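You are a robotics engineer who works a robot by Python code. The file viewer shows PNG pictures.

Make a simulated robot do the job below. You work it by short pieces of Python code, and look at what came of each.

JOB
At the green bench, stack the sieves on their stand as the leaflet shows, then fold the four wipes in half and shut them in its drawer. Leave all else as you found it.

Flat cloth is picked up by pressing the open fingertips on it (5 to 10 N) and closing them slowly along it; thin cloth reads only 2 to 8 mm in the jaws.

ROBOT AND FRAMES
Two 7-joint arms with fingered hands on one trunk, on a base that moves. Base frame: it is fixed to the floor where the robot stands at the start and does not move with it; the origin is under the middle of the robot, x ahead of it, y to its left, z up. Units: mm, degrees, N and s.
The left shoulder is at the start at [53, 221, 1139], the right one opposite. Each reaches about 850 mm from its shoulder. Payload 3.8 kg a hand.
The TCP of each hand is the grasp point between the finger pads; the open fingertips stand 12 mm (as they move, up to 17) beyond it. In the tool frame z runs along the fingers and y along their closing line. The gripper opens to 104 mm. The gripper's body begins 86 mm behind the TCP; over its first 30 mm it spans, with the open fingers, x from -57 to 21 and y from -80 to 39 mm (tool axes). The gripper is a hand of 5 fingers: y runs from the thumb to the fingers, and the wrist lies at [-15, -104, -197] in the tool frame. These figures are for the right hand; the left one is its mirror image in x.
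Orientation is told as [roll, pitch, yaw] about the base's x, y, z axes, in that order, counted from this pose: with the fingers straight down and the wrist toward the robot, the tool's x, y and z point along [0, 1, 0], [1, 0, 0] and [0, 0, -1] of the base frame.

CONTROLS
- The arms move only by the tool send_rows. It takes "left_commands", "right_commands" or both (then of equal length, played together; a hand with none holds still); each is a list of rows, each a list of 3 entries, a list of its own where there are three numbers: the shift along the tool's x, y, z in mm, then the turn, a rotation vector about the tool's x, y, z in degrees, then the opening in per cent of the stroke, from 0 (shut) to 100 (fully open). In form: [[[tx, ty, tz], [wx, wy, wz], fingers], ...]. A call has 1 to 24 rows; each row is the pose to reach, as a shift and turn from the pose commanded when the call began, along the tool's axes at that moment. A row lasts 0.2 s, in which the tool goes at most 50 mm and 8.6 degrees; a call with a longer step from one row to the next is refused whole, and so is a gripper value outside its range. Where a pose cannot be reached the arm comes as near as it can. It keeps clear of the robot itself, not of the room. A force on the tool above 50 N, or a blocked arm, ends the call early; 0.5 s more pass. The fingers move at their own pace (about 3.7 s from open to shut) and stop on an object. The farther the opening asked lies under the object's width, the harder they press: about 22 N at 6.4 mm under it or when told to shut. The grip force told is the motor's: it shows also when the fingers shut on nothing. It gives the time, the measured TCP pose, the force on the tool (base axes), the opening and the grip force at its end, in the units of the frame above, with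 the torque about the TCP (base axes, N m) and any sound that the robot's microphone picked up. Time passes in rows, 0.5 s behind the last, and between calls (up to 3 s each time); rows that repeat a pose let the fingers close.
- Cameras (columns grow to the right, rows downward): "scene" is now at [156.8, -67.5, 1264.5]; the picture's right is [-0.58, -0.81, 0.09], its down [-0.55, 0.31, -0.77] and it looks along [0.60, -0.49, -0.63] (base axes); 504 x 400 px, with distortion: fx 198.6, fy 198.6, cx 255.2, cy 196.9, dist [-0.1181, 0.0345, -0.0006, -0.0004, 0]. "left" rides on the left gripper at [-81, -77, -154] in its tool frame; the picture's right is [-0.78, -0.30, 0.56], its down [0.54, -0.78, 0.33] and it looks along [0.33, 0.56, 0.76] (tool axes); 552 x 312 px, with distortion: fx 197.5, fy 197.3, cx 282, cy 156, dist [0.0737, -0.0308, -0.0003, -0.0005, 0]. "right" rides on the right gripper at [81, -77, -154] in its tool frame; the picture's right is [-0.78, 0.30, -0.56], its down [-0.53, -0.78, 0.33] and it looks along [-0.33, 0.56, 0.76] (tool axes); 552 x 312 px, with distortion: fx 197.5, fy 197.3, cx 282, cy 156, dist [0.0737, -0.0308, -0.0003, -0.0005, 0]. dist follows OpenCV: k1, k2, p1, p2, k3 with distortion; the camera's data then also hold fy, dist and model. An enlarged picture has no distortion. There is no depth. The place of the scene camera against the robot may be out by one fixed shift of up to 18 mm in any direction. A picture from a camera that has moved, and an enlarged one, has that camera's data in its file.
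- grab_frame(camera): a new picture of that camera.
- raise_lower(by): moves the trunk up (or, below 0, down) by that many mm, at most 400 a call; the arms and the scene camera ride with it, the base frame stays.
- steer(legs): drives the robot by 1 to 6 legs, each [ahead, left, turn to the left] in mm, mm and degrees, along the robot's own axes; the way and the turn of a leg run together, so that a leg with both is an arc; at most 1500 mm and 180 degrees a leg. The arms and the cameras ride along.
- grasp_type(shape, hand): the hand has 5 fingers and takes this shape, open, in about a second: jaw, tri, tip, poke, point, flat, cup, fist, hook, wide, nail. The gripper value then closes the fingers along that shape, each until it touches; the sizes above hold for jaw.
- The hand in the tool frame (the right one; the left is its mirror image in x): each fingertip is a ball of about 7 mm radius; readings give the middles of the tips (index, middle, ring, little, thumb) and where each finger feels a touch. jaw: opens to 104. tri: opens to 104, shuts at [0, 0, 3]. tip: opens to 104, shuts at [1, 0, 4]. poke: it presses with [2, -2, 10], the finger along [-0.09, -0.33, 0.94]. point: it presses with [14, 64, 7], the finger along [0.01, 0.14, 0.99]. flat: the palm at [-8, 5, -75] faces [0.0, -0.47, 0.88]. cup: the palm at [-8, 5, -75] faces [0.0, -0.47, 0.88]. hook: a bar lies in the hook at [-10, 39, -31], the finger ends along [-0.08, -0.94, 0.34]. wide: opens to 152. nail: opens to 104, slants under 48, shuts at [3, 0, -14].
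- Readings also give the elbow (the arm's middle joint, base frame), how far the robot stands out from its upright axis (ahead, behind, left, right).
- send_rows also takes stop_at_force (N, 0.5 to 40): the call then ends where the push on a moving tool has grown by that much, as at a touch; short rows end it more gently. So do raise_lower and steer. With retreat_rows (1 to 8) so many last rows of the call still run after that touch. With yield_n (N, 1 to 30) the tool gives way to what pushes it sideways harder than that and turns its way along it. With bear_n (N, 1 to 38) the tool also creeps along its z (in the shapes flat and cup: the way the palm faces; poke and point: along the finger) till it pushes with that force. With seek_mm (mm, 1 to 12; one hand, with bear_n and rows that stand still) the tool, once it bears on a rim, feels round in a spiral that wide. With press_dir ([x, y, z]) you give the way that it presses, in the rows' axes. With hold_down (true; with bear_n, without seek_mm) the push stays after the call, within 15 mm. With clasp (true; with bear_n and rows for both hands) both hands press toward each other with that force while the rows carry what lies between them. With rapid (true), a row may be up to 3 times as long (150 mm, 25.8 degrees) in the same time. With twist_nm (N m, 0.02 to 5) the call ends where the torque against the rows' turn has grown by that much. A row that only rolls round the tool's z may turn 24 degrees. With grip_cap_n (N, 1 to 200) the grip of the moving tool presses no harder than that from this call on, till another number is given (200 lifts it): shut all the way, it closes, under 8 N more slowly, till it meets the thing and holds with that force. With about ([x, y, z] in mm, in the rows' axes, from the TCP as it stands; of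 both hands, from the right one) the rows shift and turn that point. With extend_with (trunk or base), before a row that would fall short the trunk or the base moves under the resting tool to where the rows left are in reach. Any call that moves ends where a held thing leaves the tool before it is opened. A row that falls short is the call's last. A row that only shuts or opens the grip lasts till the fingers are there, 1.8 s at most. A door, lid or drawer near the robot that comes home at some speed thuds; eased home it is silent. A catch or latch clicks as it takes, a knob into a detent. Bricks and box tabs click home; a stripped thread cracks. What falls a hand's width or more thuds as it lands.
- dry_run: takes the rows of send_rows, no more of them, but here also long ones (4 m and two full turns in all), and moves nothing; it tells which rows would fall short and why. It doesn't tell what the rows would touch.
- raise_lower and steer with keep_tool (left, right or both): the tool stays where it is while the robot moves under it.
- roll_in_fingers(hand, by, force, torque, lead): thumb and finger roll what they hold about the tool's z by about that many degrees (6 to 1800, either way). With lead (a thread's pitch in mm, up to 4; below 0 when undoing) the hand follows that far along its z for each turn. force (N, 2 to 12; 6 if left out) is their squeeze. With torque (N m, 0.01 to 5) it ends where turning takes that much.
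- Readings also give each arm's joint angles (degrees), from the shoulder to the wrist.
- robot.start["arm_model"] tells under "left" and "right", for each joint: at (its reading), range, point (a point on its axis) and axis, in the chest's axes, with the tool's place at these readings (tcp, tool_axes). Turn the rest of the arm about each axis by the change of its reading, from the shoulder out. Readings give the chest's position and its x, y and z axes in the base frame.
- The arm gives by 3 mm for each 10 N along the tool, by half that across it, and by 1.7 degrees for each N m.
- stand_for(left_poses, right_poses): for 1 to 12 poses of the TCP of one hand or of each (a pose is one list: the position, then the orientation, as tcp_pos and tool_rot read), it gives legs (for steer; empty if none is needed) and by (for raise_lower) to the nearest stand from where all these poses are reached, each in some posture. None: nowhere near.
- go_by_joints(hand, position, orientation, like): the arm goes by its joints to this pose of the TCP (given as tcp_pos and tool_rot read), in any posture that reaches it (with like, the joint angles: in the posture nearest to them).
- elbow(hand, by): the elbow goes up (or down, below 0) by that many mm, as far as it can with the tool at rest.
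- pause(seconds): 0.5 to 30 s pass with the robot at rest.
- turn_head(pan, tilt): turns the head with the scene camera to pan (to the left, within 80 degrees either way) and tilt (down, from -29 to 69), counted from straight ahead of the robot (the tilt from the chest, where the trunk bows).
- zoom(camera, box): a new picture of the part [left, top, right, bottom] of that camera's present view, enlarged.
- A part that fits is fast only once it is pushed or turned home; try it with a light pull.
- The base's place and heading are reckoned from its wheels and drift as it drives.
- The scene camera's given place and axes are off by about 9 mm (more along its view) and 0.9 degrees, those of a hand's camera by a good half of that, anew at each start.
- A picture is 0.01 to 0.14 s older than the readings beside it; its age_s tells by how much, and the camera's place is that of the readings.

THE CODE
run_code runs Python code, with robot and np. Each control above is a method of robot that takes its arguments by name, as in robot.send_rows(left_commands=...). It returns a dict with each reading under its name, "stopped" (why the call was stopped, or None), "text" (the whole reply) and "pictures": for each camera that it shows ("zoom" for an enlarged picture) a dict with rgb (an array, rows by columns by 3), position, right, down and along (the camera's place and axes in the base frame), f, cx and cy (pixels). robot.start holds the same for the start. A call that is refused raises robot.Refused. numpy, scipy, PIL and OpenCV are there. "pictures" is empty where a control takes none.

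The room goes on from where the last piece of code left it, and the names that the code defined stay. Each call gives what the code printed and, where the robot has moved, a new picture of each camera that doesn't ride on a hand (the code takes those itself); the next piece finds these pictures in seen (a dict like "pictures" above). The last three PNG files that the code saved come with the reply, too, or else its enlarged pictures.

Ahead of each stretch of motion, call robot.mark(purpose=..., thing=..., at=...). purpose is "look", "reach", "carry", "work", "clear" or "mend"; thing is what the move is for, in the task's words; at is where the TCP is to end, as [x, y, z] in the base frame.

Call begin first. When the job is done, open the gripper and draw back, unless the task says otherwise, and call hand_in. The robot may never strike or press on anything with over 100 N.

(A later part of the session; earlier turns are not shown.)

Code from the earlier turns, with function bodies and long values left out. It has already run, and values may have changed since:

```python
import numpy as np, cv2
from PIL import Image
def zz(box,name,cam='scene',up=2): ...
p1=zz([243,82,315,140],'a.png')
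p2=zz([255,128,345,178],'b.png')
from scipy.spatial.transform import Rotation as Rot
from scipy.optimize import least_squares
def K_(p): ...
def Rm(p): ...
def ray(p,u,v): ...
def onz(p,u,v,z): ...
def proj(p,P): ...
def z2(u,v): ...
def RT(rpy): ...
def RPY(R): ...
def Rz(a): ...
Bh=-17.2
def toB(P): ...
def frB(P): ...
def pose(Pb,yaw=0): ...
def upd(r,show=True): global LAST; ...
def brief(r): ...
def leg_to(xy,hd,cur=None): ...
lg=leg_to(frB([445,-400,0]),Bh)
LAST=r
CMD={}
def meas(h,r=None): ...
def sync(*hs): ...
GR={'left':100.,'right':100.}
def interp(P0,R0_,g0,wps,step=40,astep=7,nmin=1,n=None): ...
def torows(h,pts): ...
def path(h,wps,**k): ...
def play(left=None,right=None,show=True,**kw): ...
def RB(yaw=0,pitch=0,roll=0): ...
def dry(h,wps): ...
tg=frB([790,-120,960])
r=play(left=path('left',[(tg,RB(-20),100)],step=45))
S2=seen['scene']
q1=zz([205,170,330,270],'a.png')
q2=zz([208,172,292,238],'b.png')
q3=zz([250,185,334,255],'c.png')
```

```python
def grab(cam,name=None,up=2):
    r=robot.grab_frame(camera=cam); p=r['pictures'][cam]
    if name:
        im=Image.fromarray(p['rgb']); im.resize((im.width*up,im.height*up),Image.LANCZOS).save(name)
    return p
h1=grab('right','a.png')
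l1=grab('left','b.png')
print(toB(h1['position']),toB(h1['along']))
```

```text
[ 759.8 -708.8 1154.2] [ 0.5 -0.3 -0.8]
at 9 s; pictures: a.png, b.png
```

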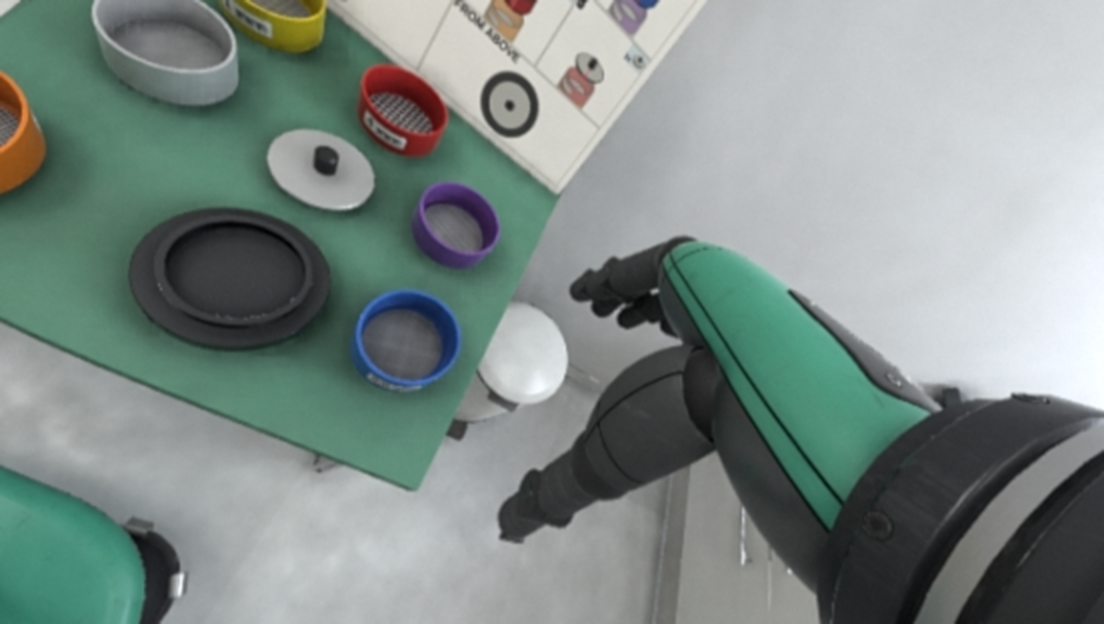

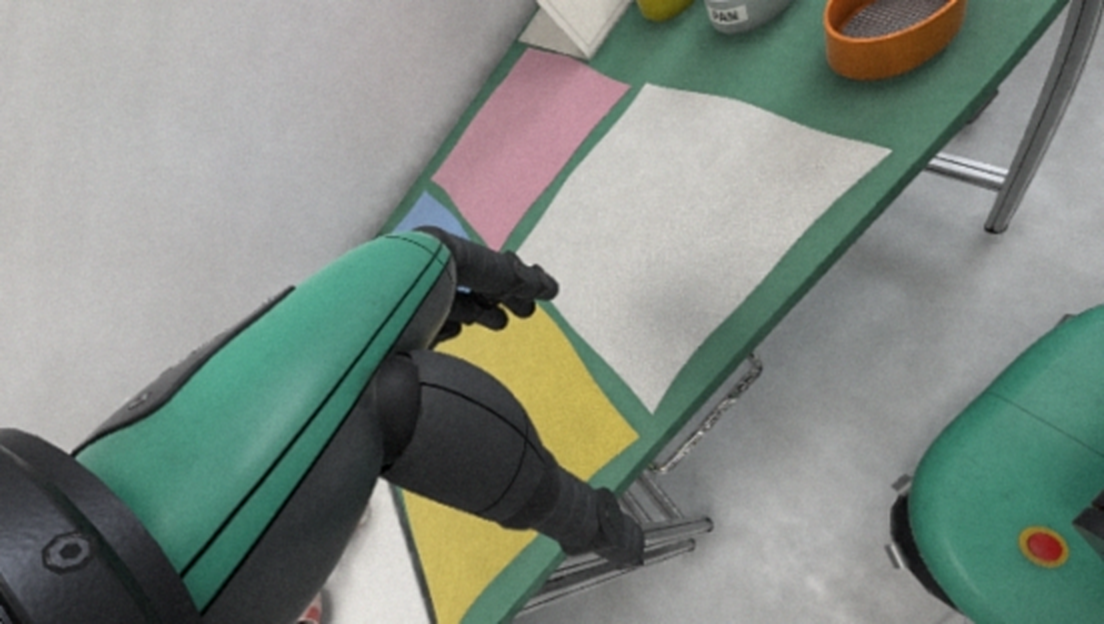

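```python
from scipy.ndimage import map_coordinates, gaussian_filter
def tri(obs):
    A=np.zeros((3,3));b=np.zeros(3);L=[]
    for p,(u,v) in obs:
        w=ray(p,u,v);o=np.array(p['position'],float);M=np.eye(3)-np.outer(w,w);A+=M;b+=M@o;L.append((M,o))
    X=np.linalg.solve(A,b); return X,[round(float(np.linalg.norm(M@(X-o))),1) for M,o in L]
for n,obs in {'knob':[(h1,z2(327,155)),(q2,z2(655,402))],'leafR':[(h1,z2(558,192)),(q1,z2(697,19))],'corner':[(h1,z2(414,489)),(S2,(338,246))],
  'wFR':[(l1,z2(891,151)),(S2,(206,275))],'wFL':[(l1,z2(653,413)),(S2,(120.5,293))],'wBR':[(l1,z2(646,84)),(S2,(200,211))],
  'knob0':[(p2,z2(476,328)),(q2,z2(655,402))],'leafR0':[(p1,z2(912,738)),(q1,z2(697,19))]}.items():
    X,e=tri(obs); print(n,toB(X),e)
def circ(c,r,n=90):
    t=np.linspace(0,2*np.pi,n,endpoint=False); return np.array(c)+r*np.c_[np.cos(t),np.sin(t),0*t]
def overlay(p,curves,name,up=2,pts=()):
    im=cv2.resize(p['rgb'],None,fx=up,fy=up,interpolation=cv2.INTER_CUBIC).copy()
    for C in curves:
        uv=proj(p,C)*up+(up-1)/2
        for x in uv:
            if abs(x[0])<5000 and abs(x[1])<5000: cv2.circle(im,(int(round(x[0])),int(round(x[1]))),1,(255,0,255),-1)
    for P in pts:
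        x=proj(p,P)[0]*up+(up-1)/2; cv2.drawMarker(im,(int(round(x[0])),int(round(x[1]))),(255,0,0),cv2.MARKER_CROSS,10,1)
    Image.fromarray(im).save(name)
def fitc(p,pts,z):
    X=np.array([onz(p,*z2(u,v),z) for u,v in pts])[:,:2]
    A=np.c_[2*X,np.ones(len(X))]; s=np.linalg.lstsq(A,(X**2).sum(1),rcond=None)[0]; r=np.sqrt(s[2]+s[0]**2+s[1]**2)
    return np.array([s[0],s[1],z]),r,np.abs(np.linalg.norm(X-s[:2],axis=1)-r).max()
RIM={'pan':(q2,[(109,462),(246,346),(383,445),(245,556),(150,528),(340,526)]),'yellow':(q2,[(72,208),(200,110),(321,190),(190,286)]),'red':(q2,[(488,148),(605,69),(727,155),(610,236)]),
'purple':(q3,[(362,95),(470,22),(596,116),(490,189)]),'blue':(q3,[(570,378),(685,288),(836,412),(722,501)]),'orange':(q1,[(99,600),(205,499),(305,585),(198,687)])}
for k,(p,pts) in RIM.items():
    c,r_,e=fitc(p,pts,862); print(k,toB(c),round(r_,1),round(e,1))
c,r_,e=fitc(q3,[(197,535),(335,419),(482,545),(345,662)],842); print('stand',toB(c),r_,e)
```

```text
knob [1025.5 -592.4  799.7] [10.2, 10.2]
leafR [1244.5 -819.3  747.4] [6.8, 6.8]
corner [ 797.  -799.   787.9] [7.1, 7.1]
wFR [ 803.2 -350.5  831.9] [1.4, 1.4]
wFL [ 795.4 -123.1  854. ] [3.4, 3.4]
wBR [1051.1 -357.   824.2] [2.6, 2.6]
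knob0 [1011.4 -580.   836.8] [3.4, 3.4]
leafR0 [1192.6 -782.6  808.4] [4.8, 4.8]
pan [1002.6 -456.3  862. ] 39.4 0.8
yellow [1110.  -459.6  862. ] 39.9 0.4
red [1095.8 -592.   862. ] 39.3 0.4
purple [1014.5 -692.2  862. ] 39.1 0.0
blue [ 885.4 -710.   862. ] 39.3 0.1
orange [ 863.9 -432.3  862. ] 39.7 0.4
stand [ 878.2 -593.9  842. ] 41.70750330766879 0.002132148352764318
at 9 s; pictures: none, as the robot has not moved
```

```python
import time
C0={k:fitc(p,pts,862)[0] for k,(p,pts) in RIM.items()}
def sample(p,P):
    sh=P.shape[:-1]; uv=proj(p,P.reshape(-1,3)).reshape(sh+(2,)).astype(np.float32)
    return cv2.remap(p['rgb'],uv[...,0],uv[...,1],cv2.INTER_CUBIC)
def unwrap(p,c,r=39.3,h=40):
    t=np.radians(np.arange(0,360,0.5)+Bh); z=np.arange(0,h,0.4)
    P=np.stack([c[0]+r*np.cos(t)[None,:]+0*z[:,None],c[1]+r*np.sin(t)[None,:]+0*z[:,None],c[2]-z[:,None]+0*t[None,:]],-1)
    im=sample(p,P); 
    vis=(np.array(p['position'])[:2]-P[0,:,:2]); vis=(vis*np.c_[np.cos(t),np.sin(t)]).sum(1)>0
    im[:,~vis]//=4
    for a in range(0,360,30): cv2.putText(im,str(a),(a*2,10),0,0.35,(255,255,255)); im[:4,a*2]=255
    return im
def topview(p,a0,a1,l0,l1,z,s=2):
    A,L=np.meshgrid(np.arange(a1,a0,-1/s),np.arange(l1,l0,-1/s),indexing='ij')
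    P=np.stack([A,L,0*A+z],-1)@Rz(Bh).T
    return sample(p,P)
Image.fromarray(np.vstack([unwrap(RIM[k][0],C0[k]) for k in RIM])).save('a.png')
Image.fromarray(topview(q1,800,1160,-760,-380,828,2.5)).save('b.png')
```

```text
at 9 s; pictures: a.png, b.png
```

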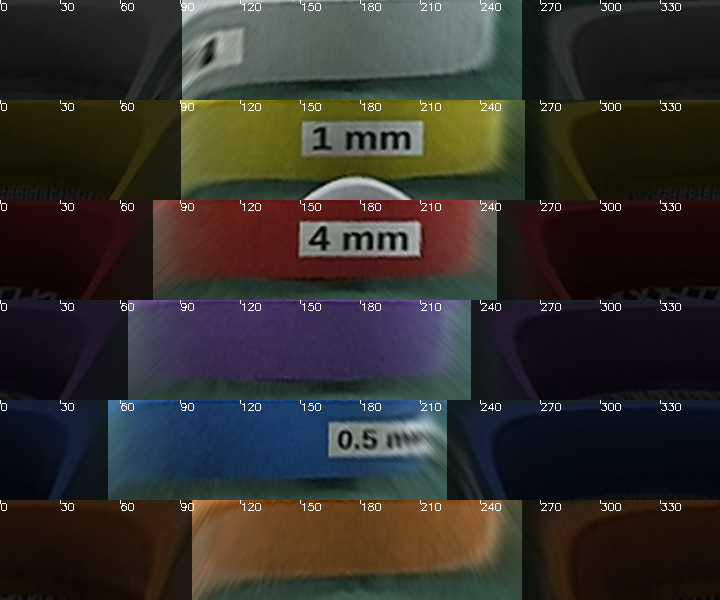

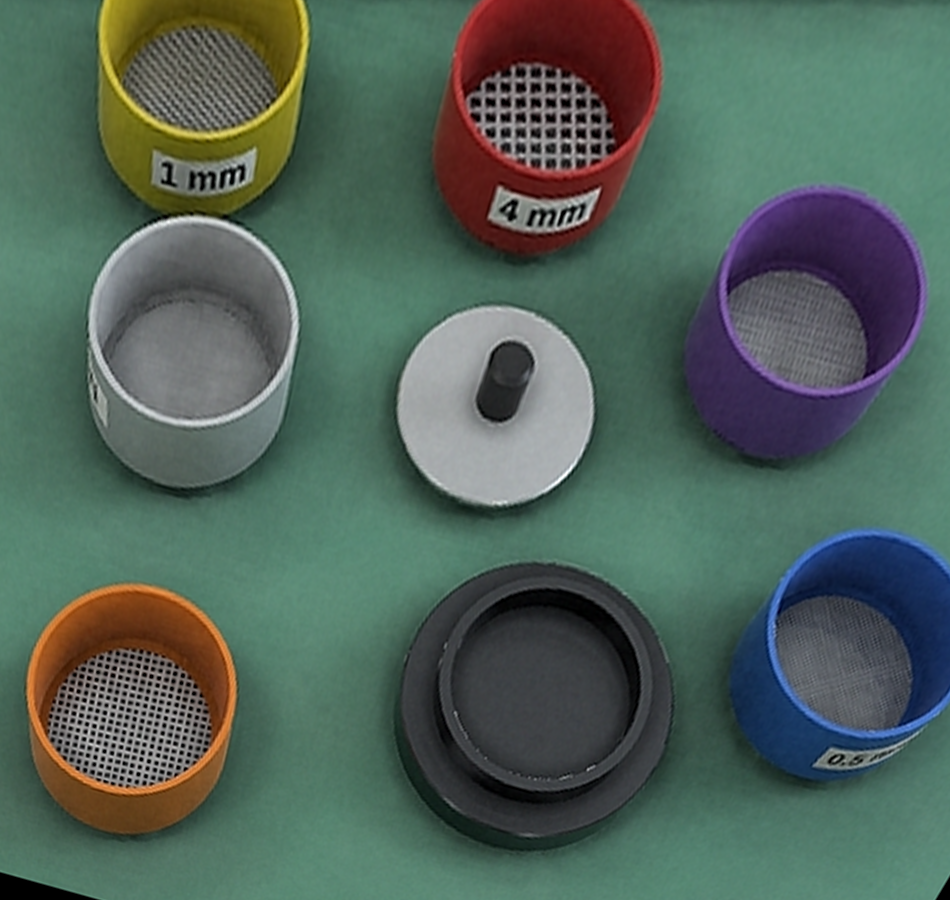

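```python
tg=frB([1002,-456,940])
print(dry('right',[(tg,RB(60),100),(frB([1002,-456,840]),RB(60),100),(frB([878,-594,900]),RB(79),100)]))
robot.mark(purpose='reach',thing='grey pan of the sieve stack',at=frB([1002,-456,850]).tolist())
r=robot.grasp_type(shape='tri',hand='right'); upd(r,False); print(r['right_fingertips'])
r=play(right=path('right',[(tg,RB(60),100)],step=40))
h2=grab('right','a.png')
print(r['right_fingertips'])
```

```text
every row is in reach
right fingertips at the last pose, as now bent (base frame): [[685.0, -773.0, 897.0], [701.0, -780.0, 896.0], [716.0, -788.0, 900.0], [728.0, -797.0, 919.0], [635.0, -879.0, 898.0]]
[[8.5, 58.1, 2.8], [-9.1, 59.4, 4.1], [-25.1, -6.3, -52.7], [-37.1, -8.2, -54.8], [-0.3, -59.3, 2.5]]
t=12.5 stop=None
 right: B[1001.8 -455.9  939.5] rpyB[ 0.   0.1 60.2] F[ 0.1 -0.6 -0.4] T[0.11, 0.0, 0.02] op102.2 g0.1 q[49.5, 24.2, -47.3, 77.2, 64.5, -65.9, -28.4] elB[ 679.7 -718.1 1106. ]
  >> right joints allow a turn about the tool's z of: [160.0, -60.0]
[[8.5, 58.1, 2.8], [-9.1, 59.4, 4.1], [-24.8, -6.5, -54.2], [-36.5, -7.8, -60.1], [-0.6, -60.4, 2.2]]
at 13 s; pictures: scene, a.png
```

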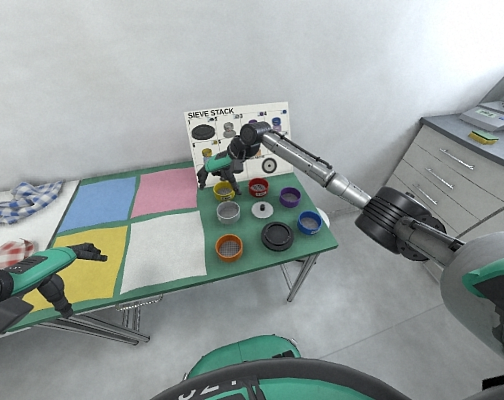

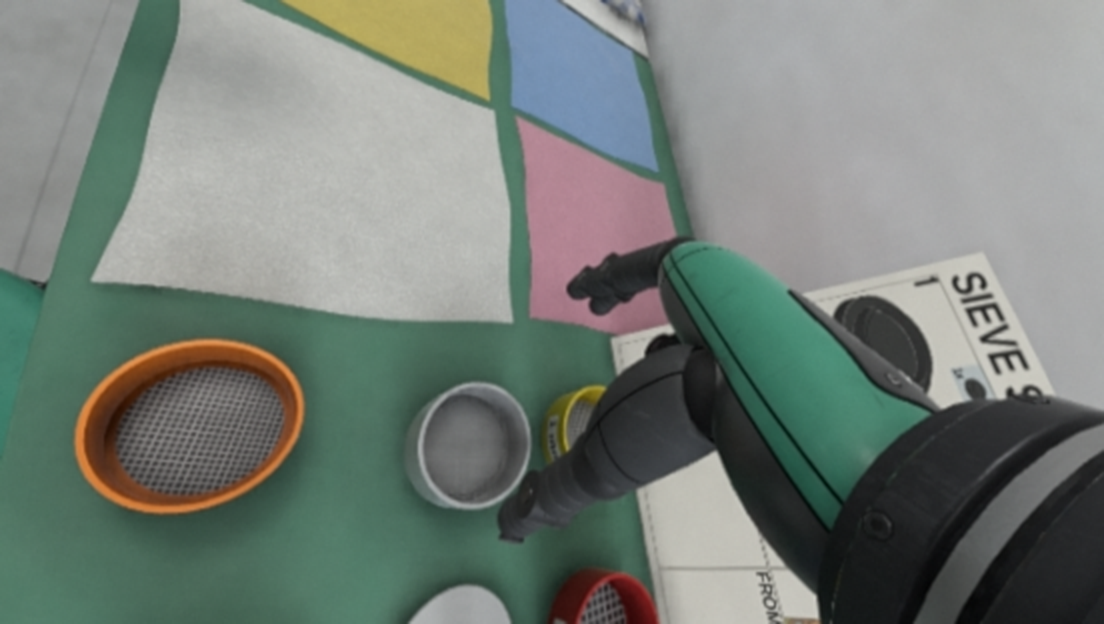

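```python
def tips(h='right',r=None):
    r=r or LAST; P,R=meas(h,r); return P+np.array(r[h+'_fingertips'])@R.T
def zoomat(cam,ref,Ps,margin=6):
    uv=proj(ref,Ps); Hh,W=ref['rgb'].shape[:2]
    b=[max(0,uv[:,0].min()-margin),max(0,uv[:,1].min()-margin),min(W,uv[:,0].max()+margin),min(Hh,uv[:,1].max()+margin)]
    return robot.zoom(camera=cam,box=[int(round(x)) for x in b])['pictures']['zoom']
def ball(p,c,r=7,n=24):
    w=np.array(c)-p['position']; w/=np.linalg.norm(w); a=np.cross(w,[0.3,0.2,1]); a/=np.linalg.norm(a); b=np.cross(w,a)
    t=np.linspace(0,2*np.pi,n,endpoint=False); return c+r*(np.cos(t)[:,None]*a+np.sin(t)[:,None]*b)
S3=seen['scene']; R_h2=LAST
T=tips()
s3t=zoomat('scene',S3,T[[0,1,4]],15); overlay(s3t,[ball(s3t,c) for c in T[[0,1,4]]],'a.png')
h2t=zoomat('right',h2,T[[0,1,4]],15); overlay(h2t,[ball(h2t,c) for c in T[[0,1,4]]],'b.png')
h2p=zz([190,130,340,270],'c.png',cam='right')
```

```text
at 13 s; pictures: a.png, b.png, c.png
```

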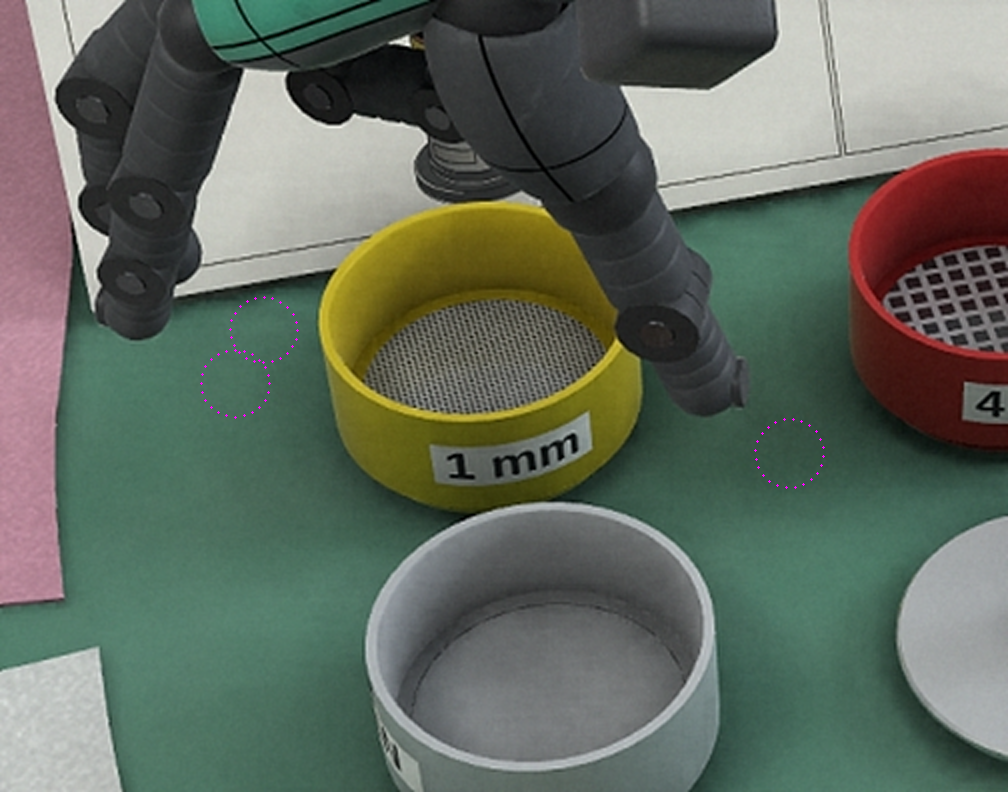

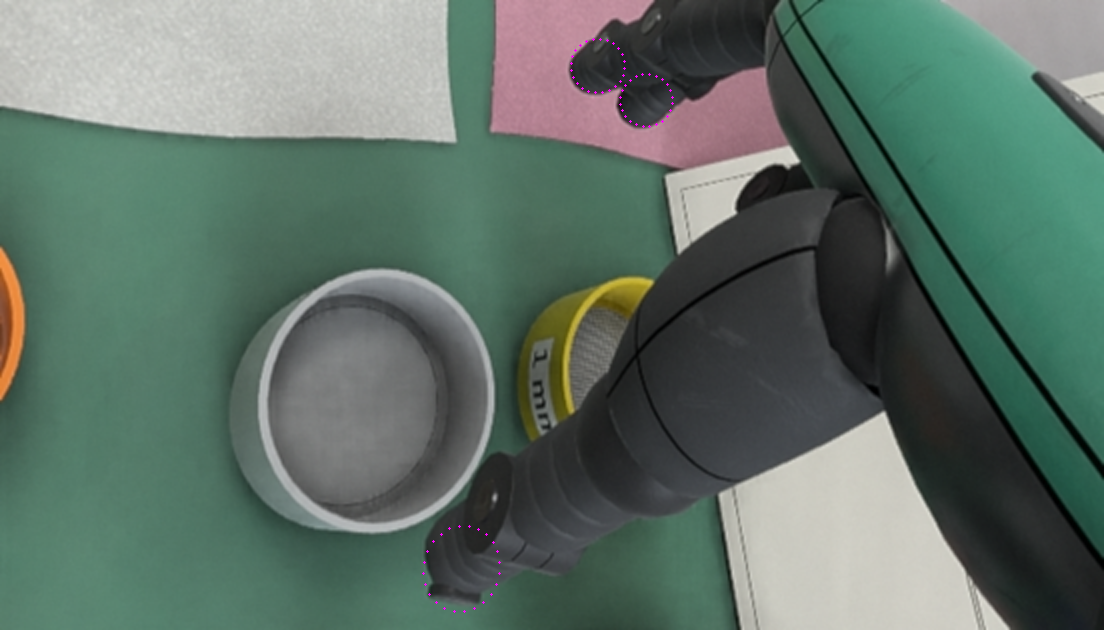

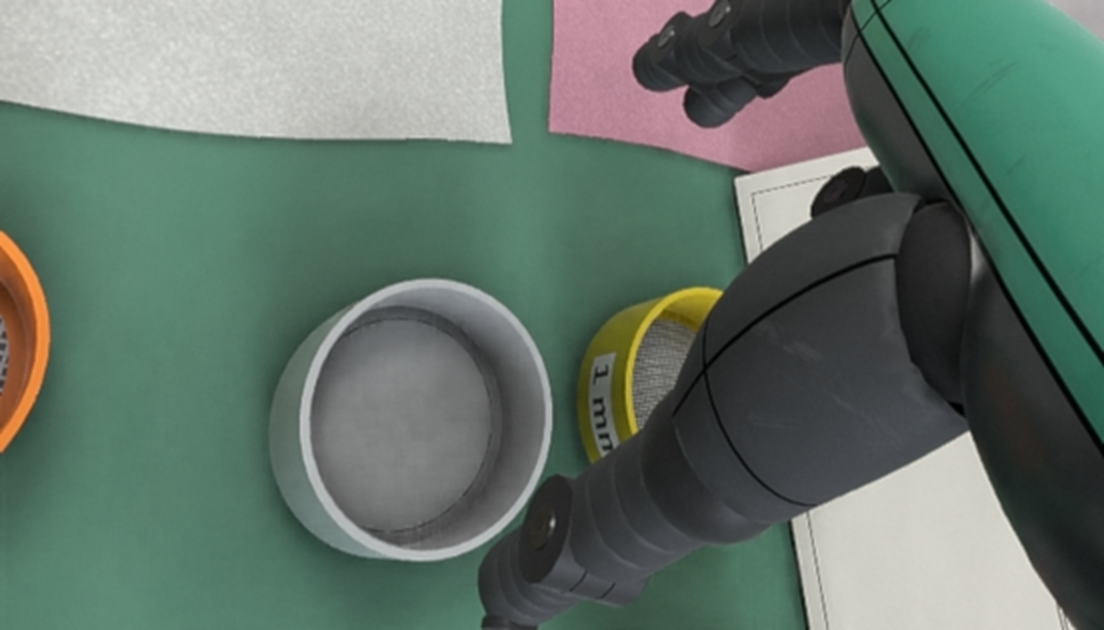

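```python
s3w=zz([70,160,220,300],'a.png')
h2a=zz([30,0,200,270],'b.png',cam='right')
h2b=zz([230,0,400,110],'c.png',cam='right')
```

```text
at 13 s; pictures: a.png, b.png, c.png
```

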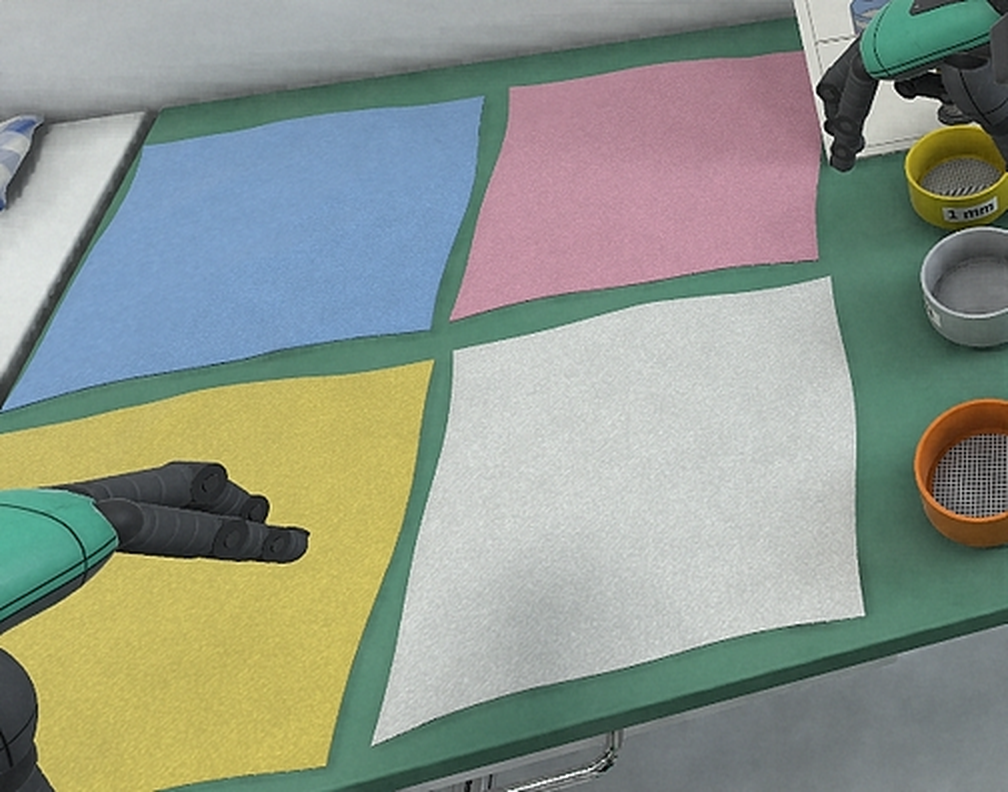

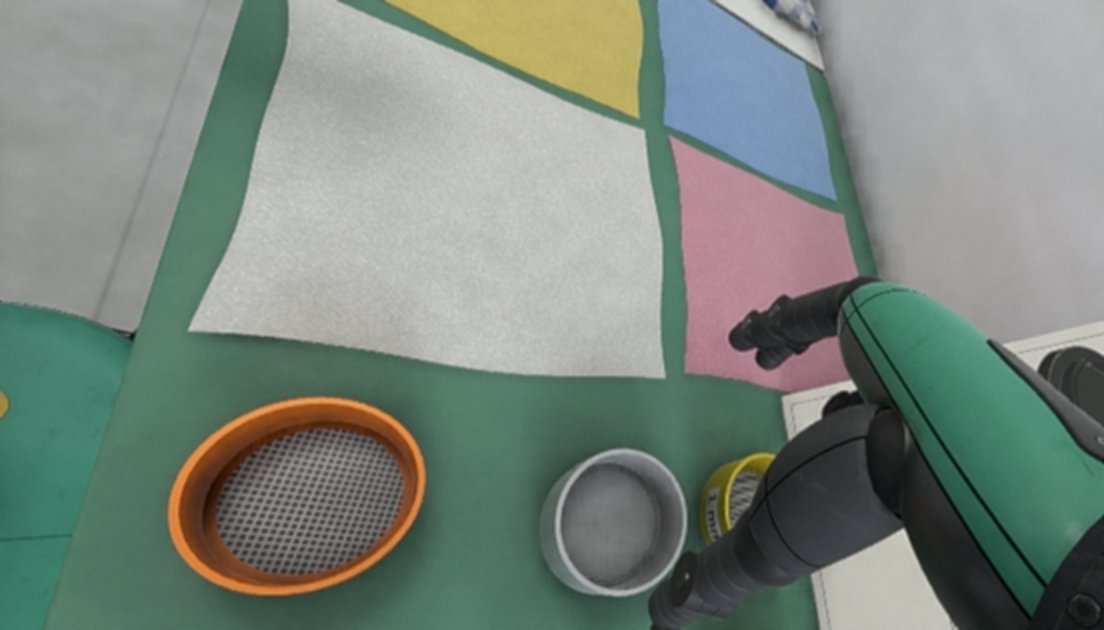

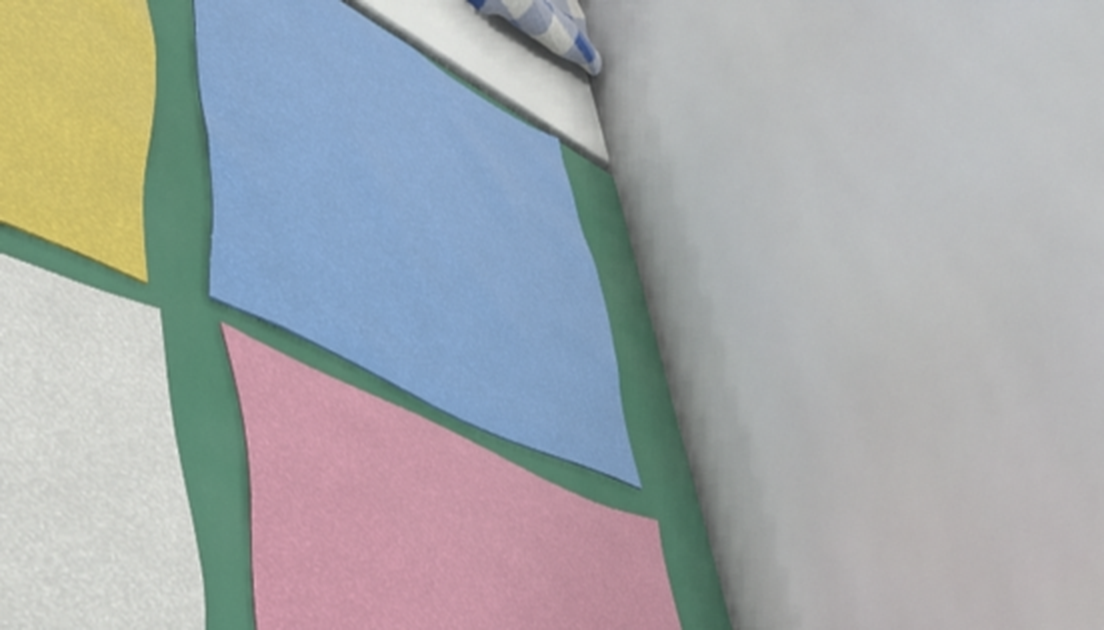

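```python
from scipy.ndimage import gaussian_filter1d
def samplef(p,P):
    sh=P.shape[:-1]; uv=proj(p,P.reshape(-1,3)).reshape(sh+(2,)).astype(np.float32)
    im=cv2.remap(p['rgb'].astype(np.float32),uv[...,0],uv[...,1],cv2.INTER_CUBIC,borderMode=cv2.BORDER_REPLICATE)
    ok=(uv[...,0]>1)&(uv[...,1]>1)&(uv[...,0]<p['rgb'].shape[1]-2)&(uv[...,1]<p['rgb'].shape[0]-2)
    return im,ok
def rimfit(p,c,r=39.5,w=2.8,fixr=False,Rp=np.eye(3),wins=(6,3,1.5),arc=None):
    c=np.array(c,float); t=np.linspace(0,2*np.pi,120,endpoint=False)
    if arc is not None: t=np.radians(np.linspace(arc[0],arc[1],120)+Bh)
    e=np.c_[np.cos(t),np.sin(t),0*t]@Rp.T
    for win in wins:
        rho=np.arange(r-win-w-2,r+win+2,0.1)
        im,ok=samplef(p,c+e[:,None,:]*rho[None,:,None])
        g=np.linalg.norm(gaussian_filter1d(im,3,axis=1,order=1),axis=2); g=np.sqrt(g)
        k=int(round(w/0.1)); sc=g.copy()
        if k: sc[:,k:]+=g[:,:-k]
        sc[:,(rho<r-win)|(rho>r+win)]=0
        j=sc.argmax(1); good=ok.all(1)
        X=(e*rho[j][:,None])[good]; Xl=X@Rp
        f=lambda x:np.linalg.norm(Xl[:,:2]-x[:2],axis=1)-(r if fixr else x[2])
        s=least_squares(f,[0,0,r],loss='cauchy',f_scale=0.3 if win<4 else 0.8)
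        pts=c+X; c=c+Rp@np.array([s.x[0],s.x[1],0]); r=r if fixr else s.x[2]; inl=np.abs(s.fun)<0.6
    return c,r,proj(p,pts[inl]),inl.mean()
OBS=[]  # (kind,name,cam,pic,poseid,data)
def addc(name,cam,p,pid,uv0,z=862,r=39.5,w=2.8):
    c,r_,uv,fr=rimfit(p,onz(p,*z2(*uv0),z),r,w); print(name,pid,toB(c),round(r_,1),round(fr,2))
    OBS.append(('c',name,cam,p,pid,uv[::max(1,len(uv)//16)])); return circ(c,r_)
def addp(name,cam,p,pid,uv): OBS.append(('p',name,cam,p,pid,np.array([z2(*uv)])))
for k,(p,pts) in RIM.items():
    u=proj(p,C0[k])[0]*2+.5; addc(k,'scene',p,'s2',u)
addc('stand','scene',q3,'s2',(339,537),842,41.7,5)
cv=[addc('pan','right',h2p,'h2',(427,420)),addc('orange','right',h2a,'h2',(308,488))]
overlay(h2a,cv,'a.png')
cv=[addc('blue','right',h1,'h1',(409,336),r=37),addc('purple','right',h1,'h1',(458,217),r=37),addc('red','right',h1,'h1',(405,98),r=37),addc('stand','right',h1,'h1',(236,269),842,39.5,5)]
overlay(h1,cv,'b.png')
```

```text
pan s2 [1003.  -455.3  862. ] 39.6 1.0
yellow s2 [1111.  -459.2  862. ] 39.6 0.98
red s2 [1096.5 -592.   862. ] 39.4 0.97
purple s2 [1014.6 -692.   862. ] 39.3 1.0
blue s2 [ 885.7 -710.   862. ] 39.3 1.0
orange s2 [ 864.9 -431.8  862. ] 39.5 0.98
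stand s2 [ 878.3 -593.8  842. ] 41.9 1.0
pan h2 [ 991.5 -473.7  862. ] 35.0 1.0
orange h2 [ 869.7 -451.   862. ] 35.3 1.0
blue h1 [ 876.2 -733.2  862. ] 36.3 0.94
purple h1 [ 992.9 -717.6  862. ] 36.2 0.64
red h1 [1067.4 -626.7  862. ] 36.5 0.53
stand h1 [ 868.7 -622.3  842. ] 39.0 0.92
at 13 s; pictures: a.png, b.png
```

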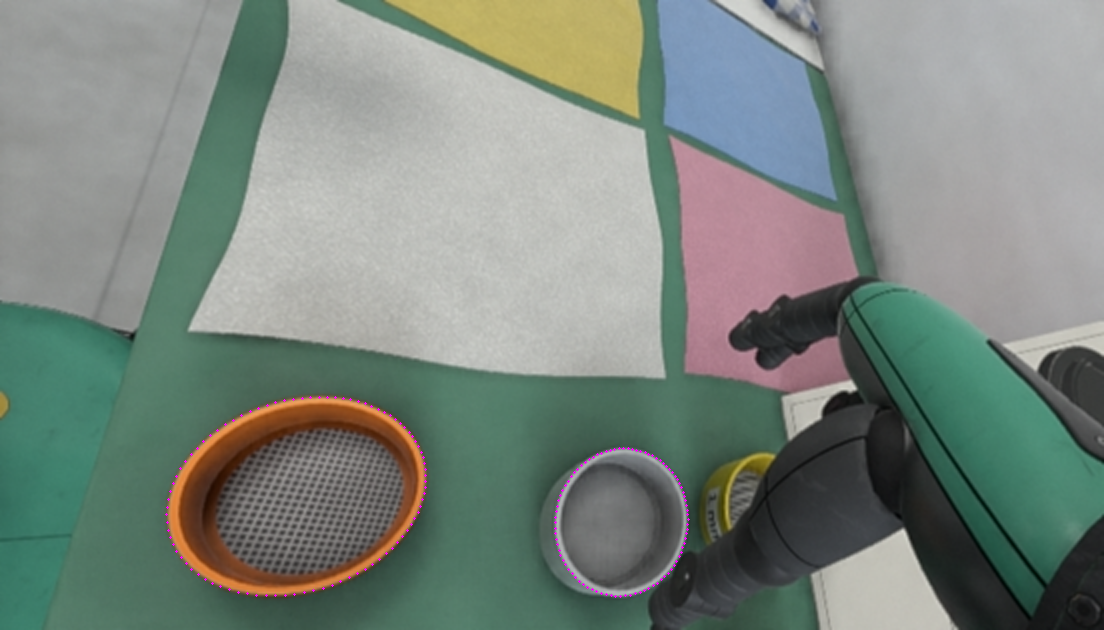

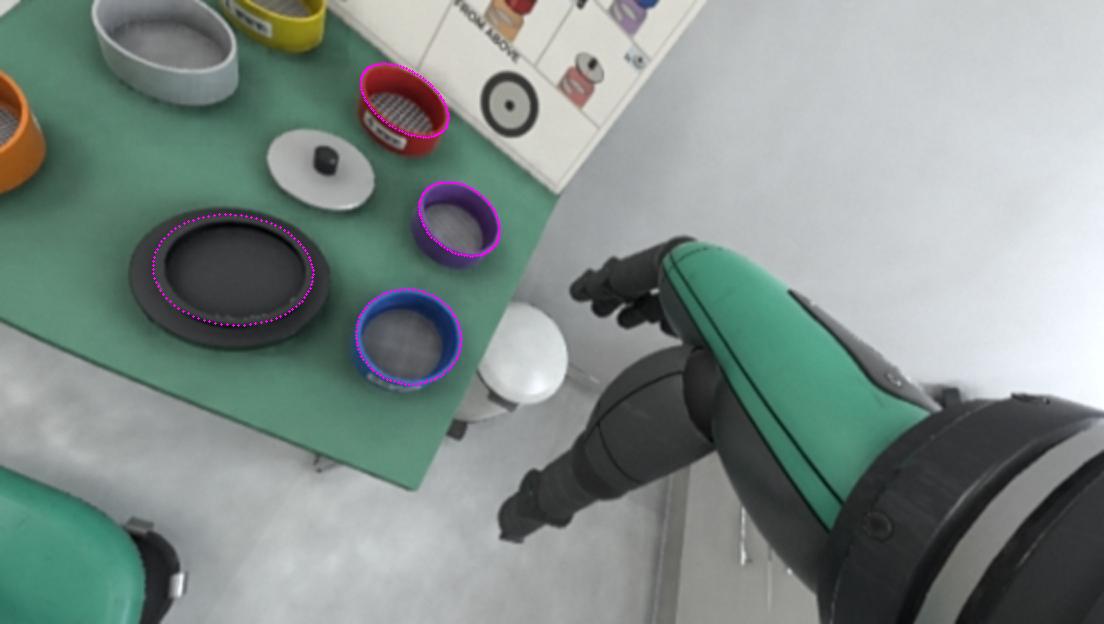

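```python
for n,uv in {'wFR':(864,615),'wBR':(831,277),'wBL':(454,351),'wFL':(372,746),'pFR':(818,260),'pFL':(450,321),'pBL':(510,87),'yBR':(434,359),'yFR':(327,766),'bFR':(431,330),'bBR':(485,97),'bBL':(142,146)}.items(): addp(n,'scene',s3w,'s2',uv)
for n,uv in {'wFR':(188,331),'wBR':(665,378)}.items(): addp(n,'right',h2a,'h2',uv)
for n,uv in {'wBL':(161,309),'pFL':(221,322),'pBL':(658,520),'yBR':(148,282),'bFR':(210,297),'bBR':(641,488),'bBL':(559,139)}.items(): addp(n,'right',h2b,'h2',uv)
addp('pFR','right',h2t,'h2',(491,132))
for n,uv in {'wFR':(891,151),'wFL':(653,413),'wBR':(646,84),'pFR':(630,86),'yFR':(638,436),'pBL':(431,180),'bBR':(425,191)}.items(): addp(n,'left',l1,'l1',uv)
addp('knob','right',h1,'h1',(327,155)); addp('knob','scene',q2,'s2',(655,402))
addp('leafR','right',h1,'h1',(558,192)); addp('leafR','scene',q1,'s2',(697,19))
addp('corner','right',h1,'h1',(414,489)); addp('corner','scene',S2,'s2',(338*2+.5,246*2+.5))
# tips: known points, tied to the arm pose error of that pose
T=tips('right',R_h2)
TIPO=[('scene',s3t,'s2','h2',T[0],z2(137,306)),('scene',s3t,'s2','h2',T[1],z2(168,255)),('scene',s3t,'s2','h2',T[4],z2(705,380)),
      ('right',h2t,'h2','h2',T[0],z2(597,66)),('right',h2t,'h2','h2',T[1],z2(644,100)),('right',h2t,'h2','h2',T[4],z2(462,565))]
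TL=tips('left',R_h2)
TIPO+=[('scene',s3w,'s2','l1',TL[0],z2(291,545)),('left',l1,'l1','l1',TL[0],z2(545,288)),('left',l1,'l1','l1',TL[4],z2(622,545))]
FLAT=lambda n: n[0] in 'wpyb' and len(n)==3 and n[1] in 'FB' or n in('corner',)
SIEVES=list(RIM)
def raycam(p,uv):
    return np.array([ray(p,*x) for x in uv])@Rm(p)
def BA(verbose=True):
    obs=[(k,n,cam,np.array(p['position'],float),Rm(p),pid,raycam(p,uv),p['f']) for k,n,cam,p,pid,uv in OBS]
    tp=[(cam,np.array(p['position'],float),Rm(p),pid,apid,P,raycam(p,[uv]),p['f']) for cam,p,pid,apid,P,uv in TIPO]
    idx={};x0=[];sg=[]
    def add(n,v,s): idx[n]=slice(len(x0),len(x0)+len(v)); x0.extend(v); sg.extend(s)
    add('scene',[0]*6,[0.012]*3+[12]*3); add('right',[0]*6,[0.006]*3+[3]*3); add('left',[0]*6,[0.006]*3+[3]*3)
    org={}
    for o in obs:
        if o[2]!='scene' and o[5] not in idx: add(o[5],[0]*6,[0.005]*3+[2]*3); org[o[5]]=o[3]
    add('H',[800],[1e3]); add('zr',[840],[1e3]); add('r',[39],[1e3])
    for k,n,cam,p,pid,uv in OBS:
        if n in idx: continue
        if k=='c':
            c=np.mean([onz(p,*x,840) for x in uv],0); add(n,[c[0],c[1],840,40],[1e3]*4)
        else: add(n,list(onz(p,*uv[0],800)),[1e3]*3)
    x0=np.array(x0,float);sg=np.array(sg,float)
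    def cp(x,cam,o,R,pid):
        d=x[idx[cam]]; o2=o+R@d[3:]; R2=R@Rot.from_rotvec(d[:3]).as_matrix()
        if pid in idx:
            e=x[idx[pid]]; E=Rot.from_rotvec(e[:3]).as_matrix(); o2=org[pid]+E@(o2-org[pid])+e[3:]; R2=E@R2
        return o2,R2
    def f(x,det=False):
        out=[];D=[]
        for k,n,cam,o,R,pid,w,ff in obs:
            o2,R2=cp(x,cam,o,R,pid); W=w@R2.T; v=x[idx[n]]
            if k=='c':
                X=o2+W*((v[2]-o2[2])/W[:,2])[:,None]; e=(np.linalg.norm(X[:,:2]-v[:2],axis=1)-v[3]); s=0.4 if ff>300 else 1.2
            else:
                e=np.cross(W[0],v-o2); s=np.linalg.norm(v-o2)/ff*0.6+0.2
            out.append(e/s); D.append((n,pid,round(float(np.sqrt((e**2).mean())),2)))
        for cam,o,R,pid,apid,P,w,ff in tp:
            o2,R2=cp(x,cam,o,R,pid); e=x[idx[apid]]; P2=org[apid]+Rot.from_rotvec(e[:3]).as_matrix()@(P-org[apid])+e[3:]
            e=np.cross(R2@w[0],P2-o2); out.append(e/1.0); D.append(('tip',cam,round(float(np.linalg.norm(e)),2)))
        for n in idx:
            if n in SIEVES: out.append([(x[idx[n]][2]-x[idx['zr']][0])/0.3,(x[idx[n]][3]-x[idx['r']][0])/0.1])
            elif FLAT(n): out.append([(x[idx[n]][2]-x[idx['H']][0])/1.0])
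        out.append((x-x0)/sg)
        return D if det else np.concatenate(out)
    s=least_squares(f,x0,loss='soft_l1',x_scale=np.minimum(sg,5))
    sol={n:s.x[i] for n,i in idx.items()}
    if verbose:
        for n,v in sol.items():
            if len(v)==6: print(n,np.degrees(v[:3]).round(2).tolist(),v[3:])
            elif len(v)>=3: print(n,toB(v[:3]),v[3:])
            else: print(n,v)
        print(f(s.x,True))
    return sol
SOL=BA()
```

```text
scene [-0.06, 0.9, 0.06] [ 4.5 10.8 12.5]
right [0.18, 0.08, 0.05] [ 0.3  0.4 -3.7]
left [-0.06, -0.09, 0.55] [-0.6 -0.1 11.3]
h2 [0.04, -0.73, 0.1] [ 1.4 -0.2  1.5]
h1 [0.13, -0.13, -0.01] [0.5 1.8 1.3]
l1 [0.14, 0.18, -0.31] [-2.6 -1.3 -6.9]
H [791.3]
zr [832.3]
r [40.5]
pan [1009.8 -471.4  832.4] [40.4]
yellow [1120.  -476.7  832.3] [40.4]
red [1104.9 -612.7  832.3] [40.4]
purple [1021.  -714.8  832.3] [40.5]
blue [ 888.9 -732.2  832.2] [40.5]
orange [ 869.2 -445.8  832.2] [40.5]
stand [ 878.5 -610.4  817.6] [42.6]
wFR [ 812.7 -363.2  791.5] []
wBR [1067.  -368.4  791.3] []
wBL [1070.5 -116.3  791.2] []
wFL [ 814.9 -112.5  791.5] []
pFR [1086.2 -361.5  791.2] []
pFL [1097.5 -110.3  791.4] []
pBL [1355.  -122.5  791.5] []
yBR [1066.2 -104.8  791.2] []
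yFR [811.5 -91.6 791.3] []
bFR [1093.6  -98.9  791.2] []
bBR [1348.  -103.8  791.1] []
bBL [1354.   151.6  791.1] []
knob [1001.9 -596.8  822.4] []
leafR [1176.5 -800.1  798.2] []
corner [ 790.9 -799.9  791.1] []
[('pan', 's2', 0.09), ('yellow', 's2', 0.18), ('red', 's2', 0.14), ('purple', 's2', 0.11), ('blue', 's2', 0.06), ('orange', 's2', 0.09), ('stand', 's2', 0.1), ('pan', 'h2', 0.07), ('orange', 'h2', 0.18), ('blue', 'h1', 0.44), ('purple', 'h1', 0.57), ('red', 'h1', 0.73), ('stand', 'h1', 0.27), ('wFR', 's2', 0.2), ('wBR', 's2', 0.21), ('wBL', 's2', 0.19), ('wFL', 's2', 0.4), ('pFR', 's2', 0.3), ('pFL', 's2', 0.24), ('pBL', 's2', 0.38), ('yBR', 's2', 0.2), ('yFR', 's2', 0.29), ('bFR', 's2', 0.13), ('bBR', 's2', 0.2), ('bBL', 's2', 0.25), ('wFR', 'h2', 0.12), ('wBR', 'h2', 0.15), ('wBL', 'h2', 0.06), ('pFL', 'h2', 0.07), ('pBL', 'h2', 0.22), ('yBR', 'h2', 0.08), ('bFR', 'h2', 0.05), ('bBR', 'h2', 0.08), ('bBL', 'h2', 0.18), ('pFR', 'h2', 0.23), ('wFR', 'l1', 0.28), ('wFL', 'l1', 0.55), ('wBR', 'l1', 0.21), ('pFR', 'l1', 0.52), ('yFR', 'l1', 0.41), ('pBL', 'l1', 0.83), ('bBR', 'l1', 0.4), ('knob', 'h1', 0.75), ('knob', 's2', 0.08), ('leafR', 'h1', 1.87), ('leafR', 's2', 0.28), ('corner', 'h1', 0.37), ('corner', 's2', 2.0), ('tip', 'scene', 0.18), ('tip', 'scene', 0.68), ('tip', 'scene', 0.47), ('tip', 'right', 0.81), ('tip', 'right', 0.7), ('tip', 'right', 1.08), ('tip', 'scene', 1.43), ('tip', 'left', 0.16), ('tip', 'left', 1.43)]
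at 13 s; pictures: none, as the robot has not moved
```

```python
def cor(p,cam):
    d=SOL[cam]; R=Rm(p); R2=R@Rot.from_rotvec(d[:3]).as_matrix(); q=dict(p)
    q['position']=np.array(p['position'])+R@d[3:]; q['right'],q['down'],q['along']=R2.T; return q
def rim3(p,c,r0,w=2.8,**k):
    """circle of known radius, horizontal: gives centre incl. height"""
    c1,r1,uv,fr=rimfit(p,c,r0,w,**k)
    o=np.array(p['position']); c2=o+(c1-o)*r0/r1
    c1,r1,uv,fr=rimfit(p,c2,r0,w,wins=(2,1.2),**{a:b for a,b in k.items() if a!='wins'})
    return o+(c1-o)*r0/r1,fr,uv
c,fr,_=rim3(cor(h2p,'right'),SOL['pan'][:3],40.3); print(toB(c),fr)
tg=c.copy(); tg[2]=860
r=play(right=path('right',[(tg+[0,0,15],None,100,35),(tg,None,100,15)]))
h3=grab('right')
h3p=zoomat('right',cor(h3,'right'),circ(c,50))
c,fr,uv=rim3(cor(h3p,'right'),c,40.3); print(toB(c),fr)
overlay(cor(h3p,'right'),[circ(c,40.3)],'a.png')
h3=grab('right','b.png')
```

```text
[1005.6 -473.   828.6] 1.0
t=13.5 stop=None
 right: B[1005.7 -472.6  859.3] rpyB[ 0.   0.1 60.2] F[ 0.3 -0.4 -0.3] T[0.09, 0.04, 0.04] op102.2 g0.0 q[45.0, 22.0, -47.5, 66.9, 65.6, -58.1, -38.6] elB[ 668.9 -706.8 1086.9]
  >> right joints allow a turn about the tool's z of: [150.0, -40.0]
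[1005.1 -471.8  828. ] 0.9083333333333333
at 14 s; pictures: scene, a.png, b.png
```

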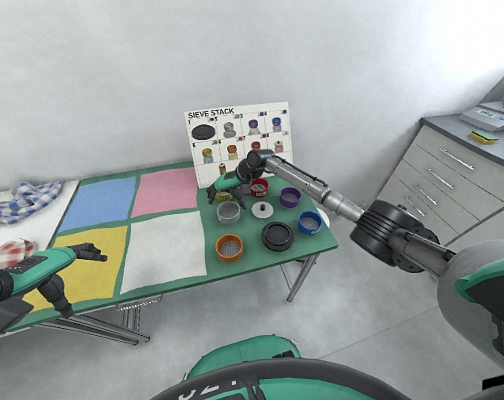

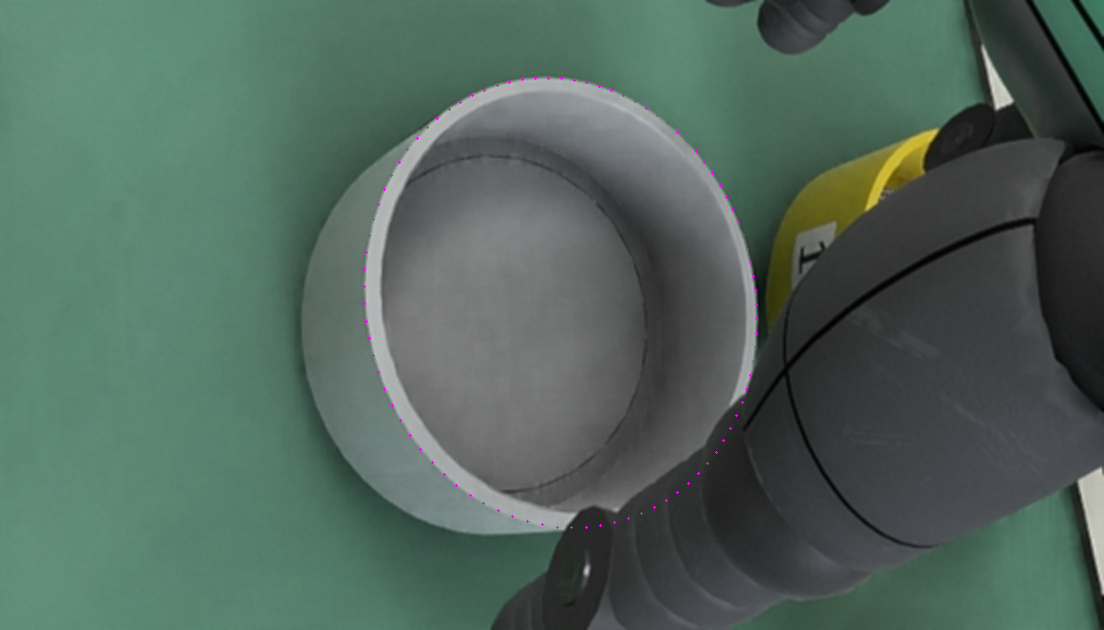

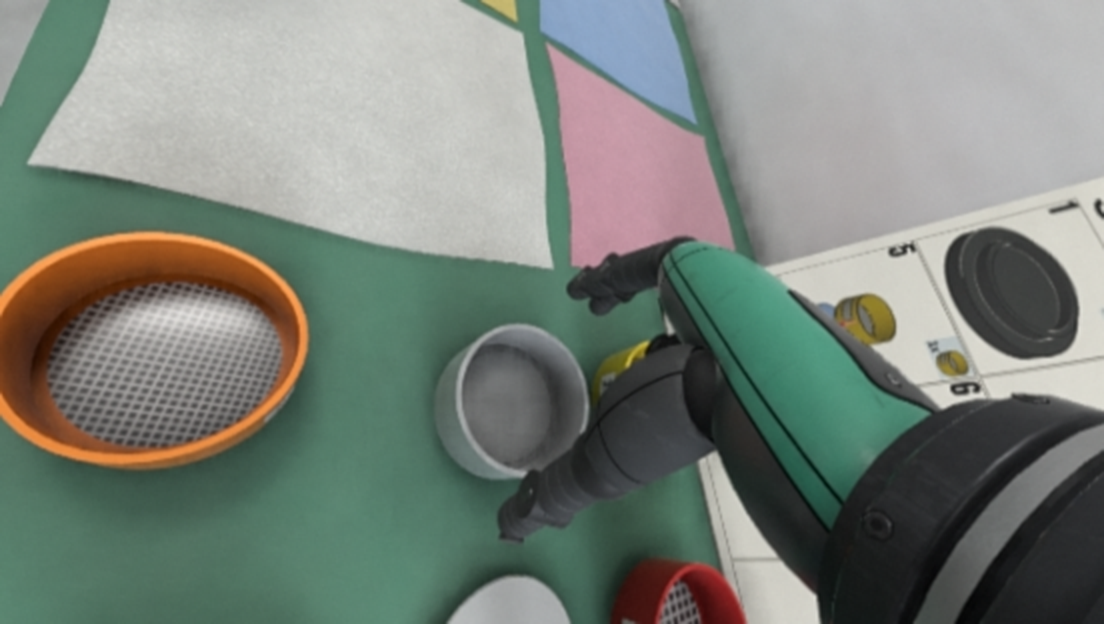

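```python
tg=c.copy(); tg[2]=818
pts=path('right',[(tg+[0,0,6],None,100,20),(tg,None,100,10)])+[(tg,CMD['right'][1],60)]*2
r=play(right=pts,grip_cap_n=15)
print(r['right_fingertips'])
def inhand(name='a.png',c0=(0,0,-10),r0=40.3):
    p=grab('right'); P,R=meas('right'); c=P+R@np.array(c0,float)
    pz=cor(zoomat('right',cor(p,'right'),circ(c,50)),'right')
    c,fr,uv=rim3(pz,c,r0)
    # free tilt
    W=np.array([ray(pz,*x) for x in uv]); o=pz['position']
    def f(x):
        n=np.array([x[3],x[4],1.]); n/=np.linalg.norm(n); X=o+W*(((x[:3]-o)@n)/(W@n))[:,None]; return np.linalg.norm(X-x[:3],axis=1)-r0
    s=least_squares(f,[*c,0,0],loss='cauchy',f_scale=0.2)
    print('level fit: tool',R.T@(c-P),'B',toB(c),round(fr,2),'| tilt fit: tool',R.T@(s.x[:3]-P),'tilt(tool xy deg)',np.degrees((R.T@np.array([s.x[3],s.x[4],1]))[:2]))
    overlay(pz,[circ(c,r0)],name); return R.T@(c-P),pz
off,pz=inhand()
sg=zz([200,160,280,235],'b.png')
```

```text
t=15.9 stop=None
 right: B[1005.4 -472.1  817.7] rpyB[ 0.   0.2 60.2] F[ 0.2 -0.3 -0.2] T[0.04, 0.0, 0.01] op73.5 g15.5 q[44.4, 19.4, -49.3, 59.6, 67.3, -53.2, -43.7] elB[ 668.2 -694.5 1079.9]
  >> left_mean force: [0.0, 0.12, -0.04] | right_mean force: [0.11, -0.25, -0.05] | right_touch: [[8.8, 39.0, 3.9], [-7.8, 38.3, 3.3], -, -, [0.3, -39.3, 3.1]] | right joints allow a turn about the tool's z of: [140.0, -30.0]
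[[8.2, 43.1, 3.8], [-8.9, 42.6, 4.1], [-25.1, -6.5, -62.0], [-35.7, -8.1, -66.6], [-0.3, -45.4, 3.0]]
level fit: tool [  0.4   2.  -10.4] B [1006.  -470.2  828.1] 0.79 | tilt fit: tool [  0.5   1.8 -10.6] tilt(tool xy deg) [-0.4 -0.3]
at 16 s; pictures: scene, a.png, b.png
```

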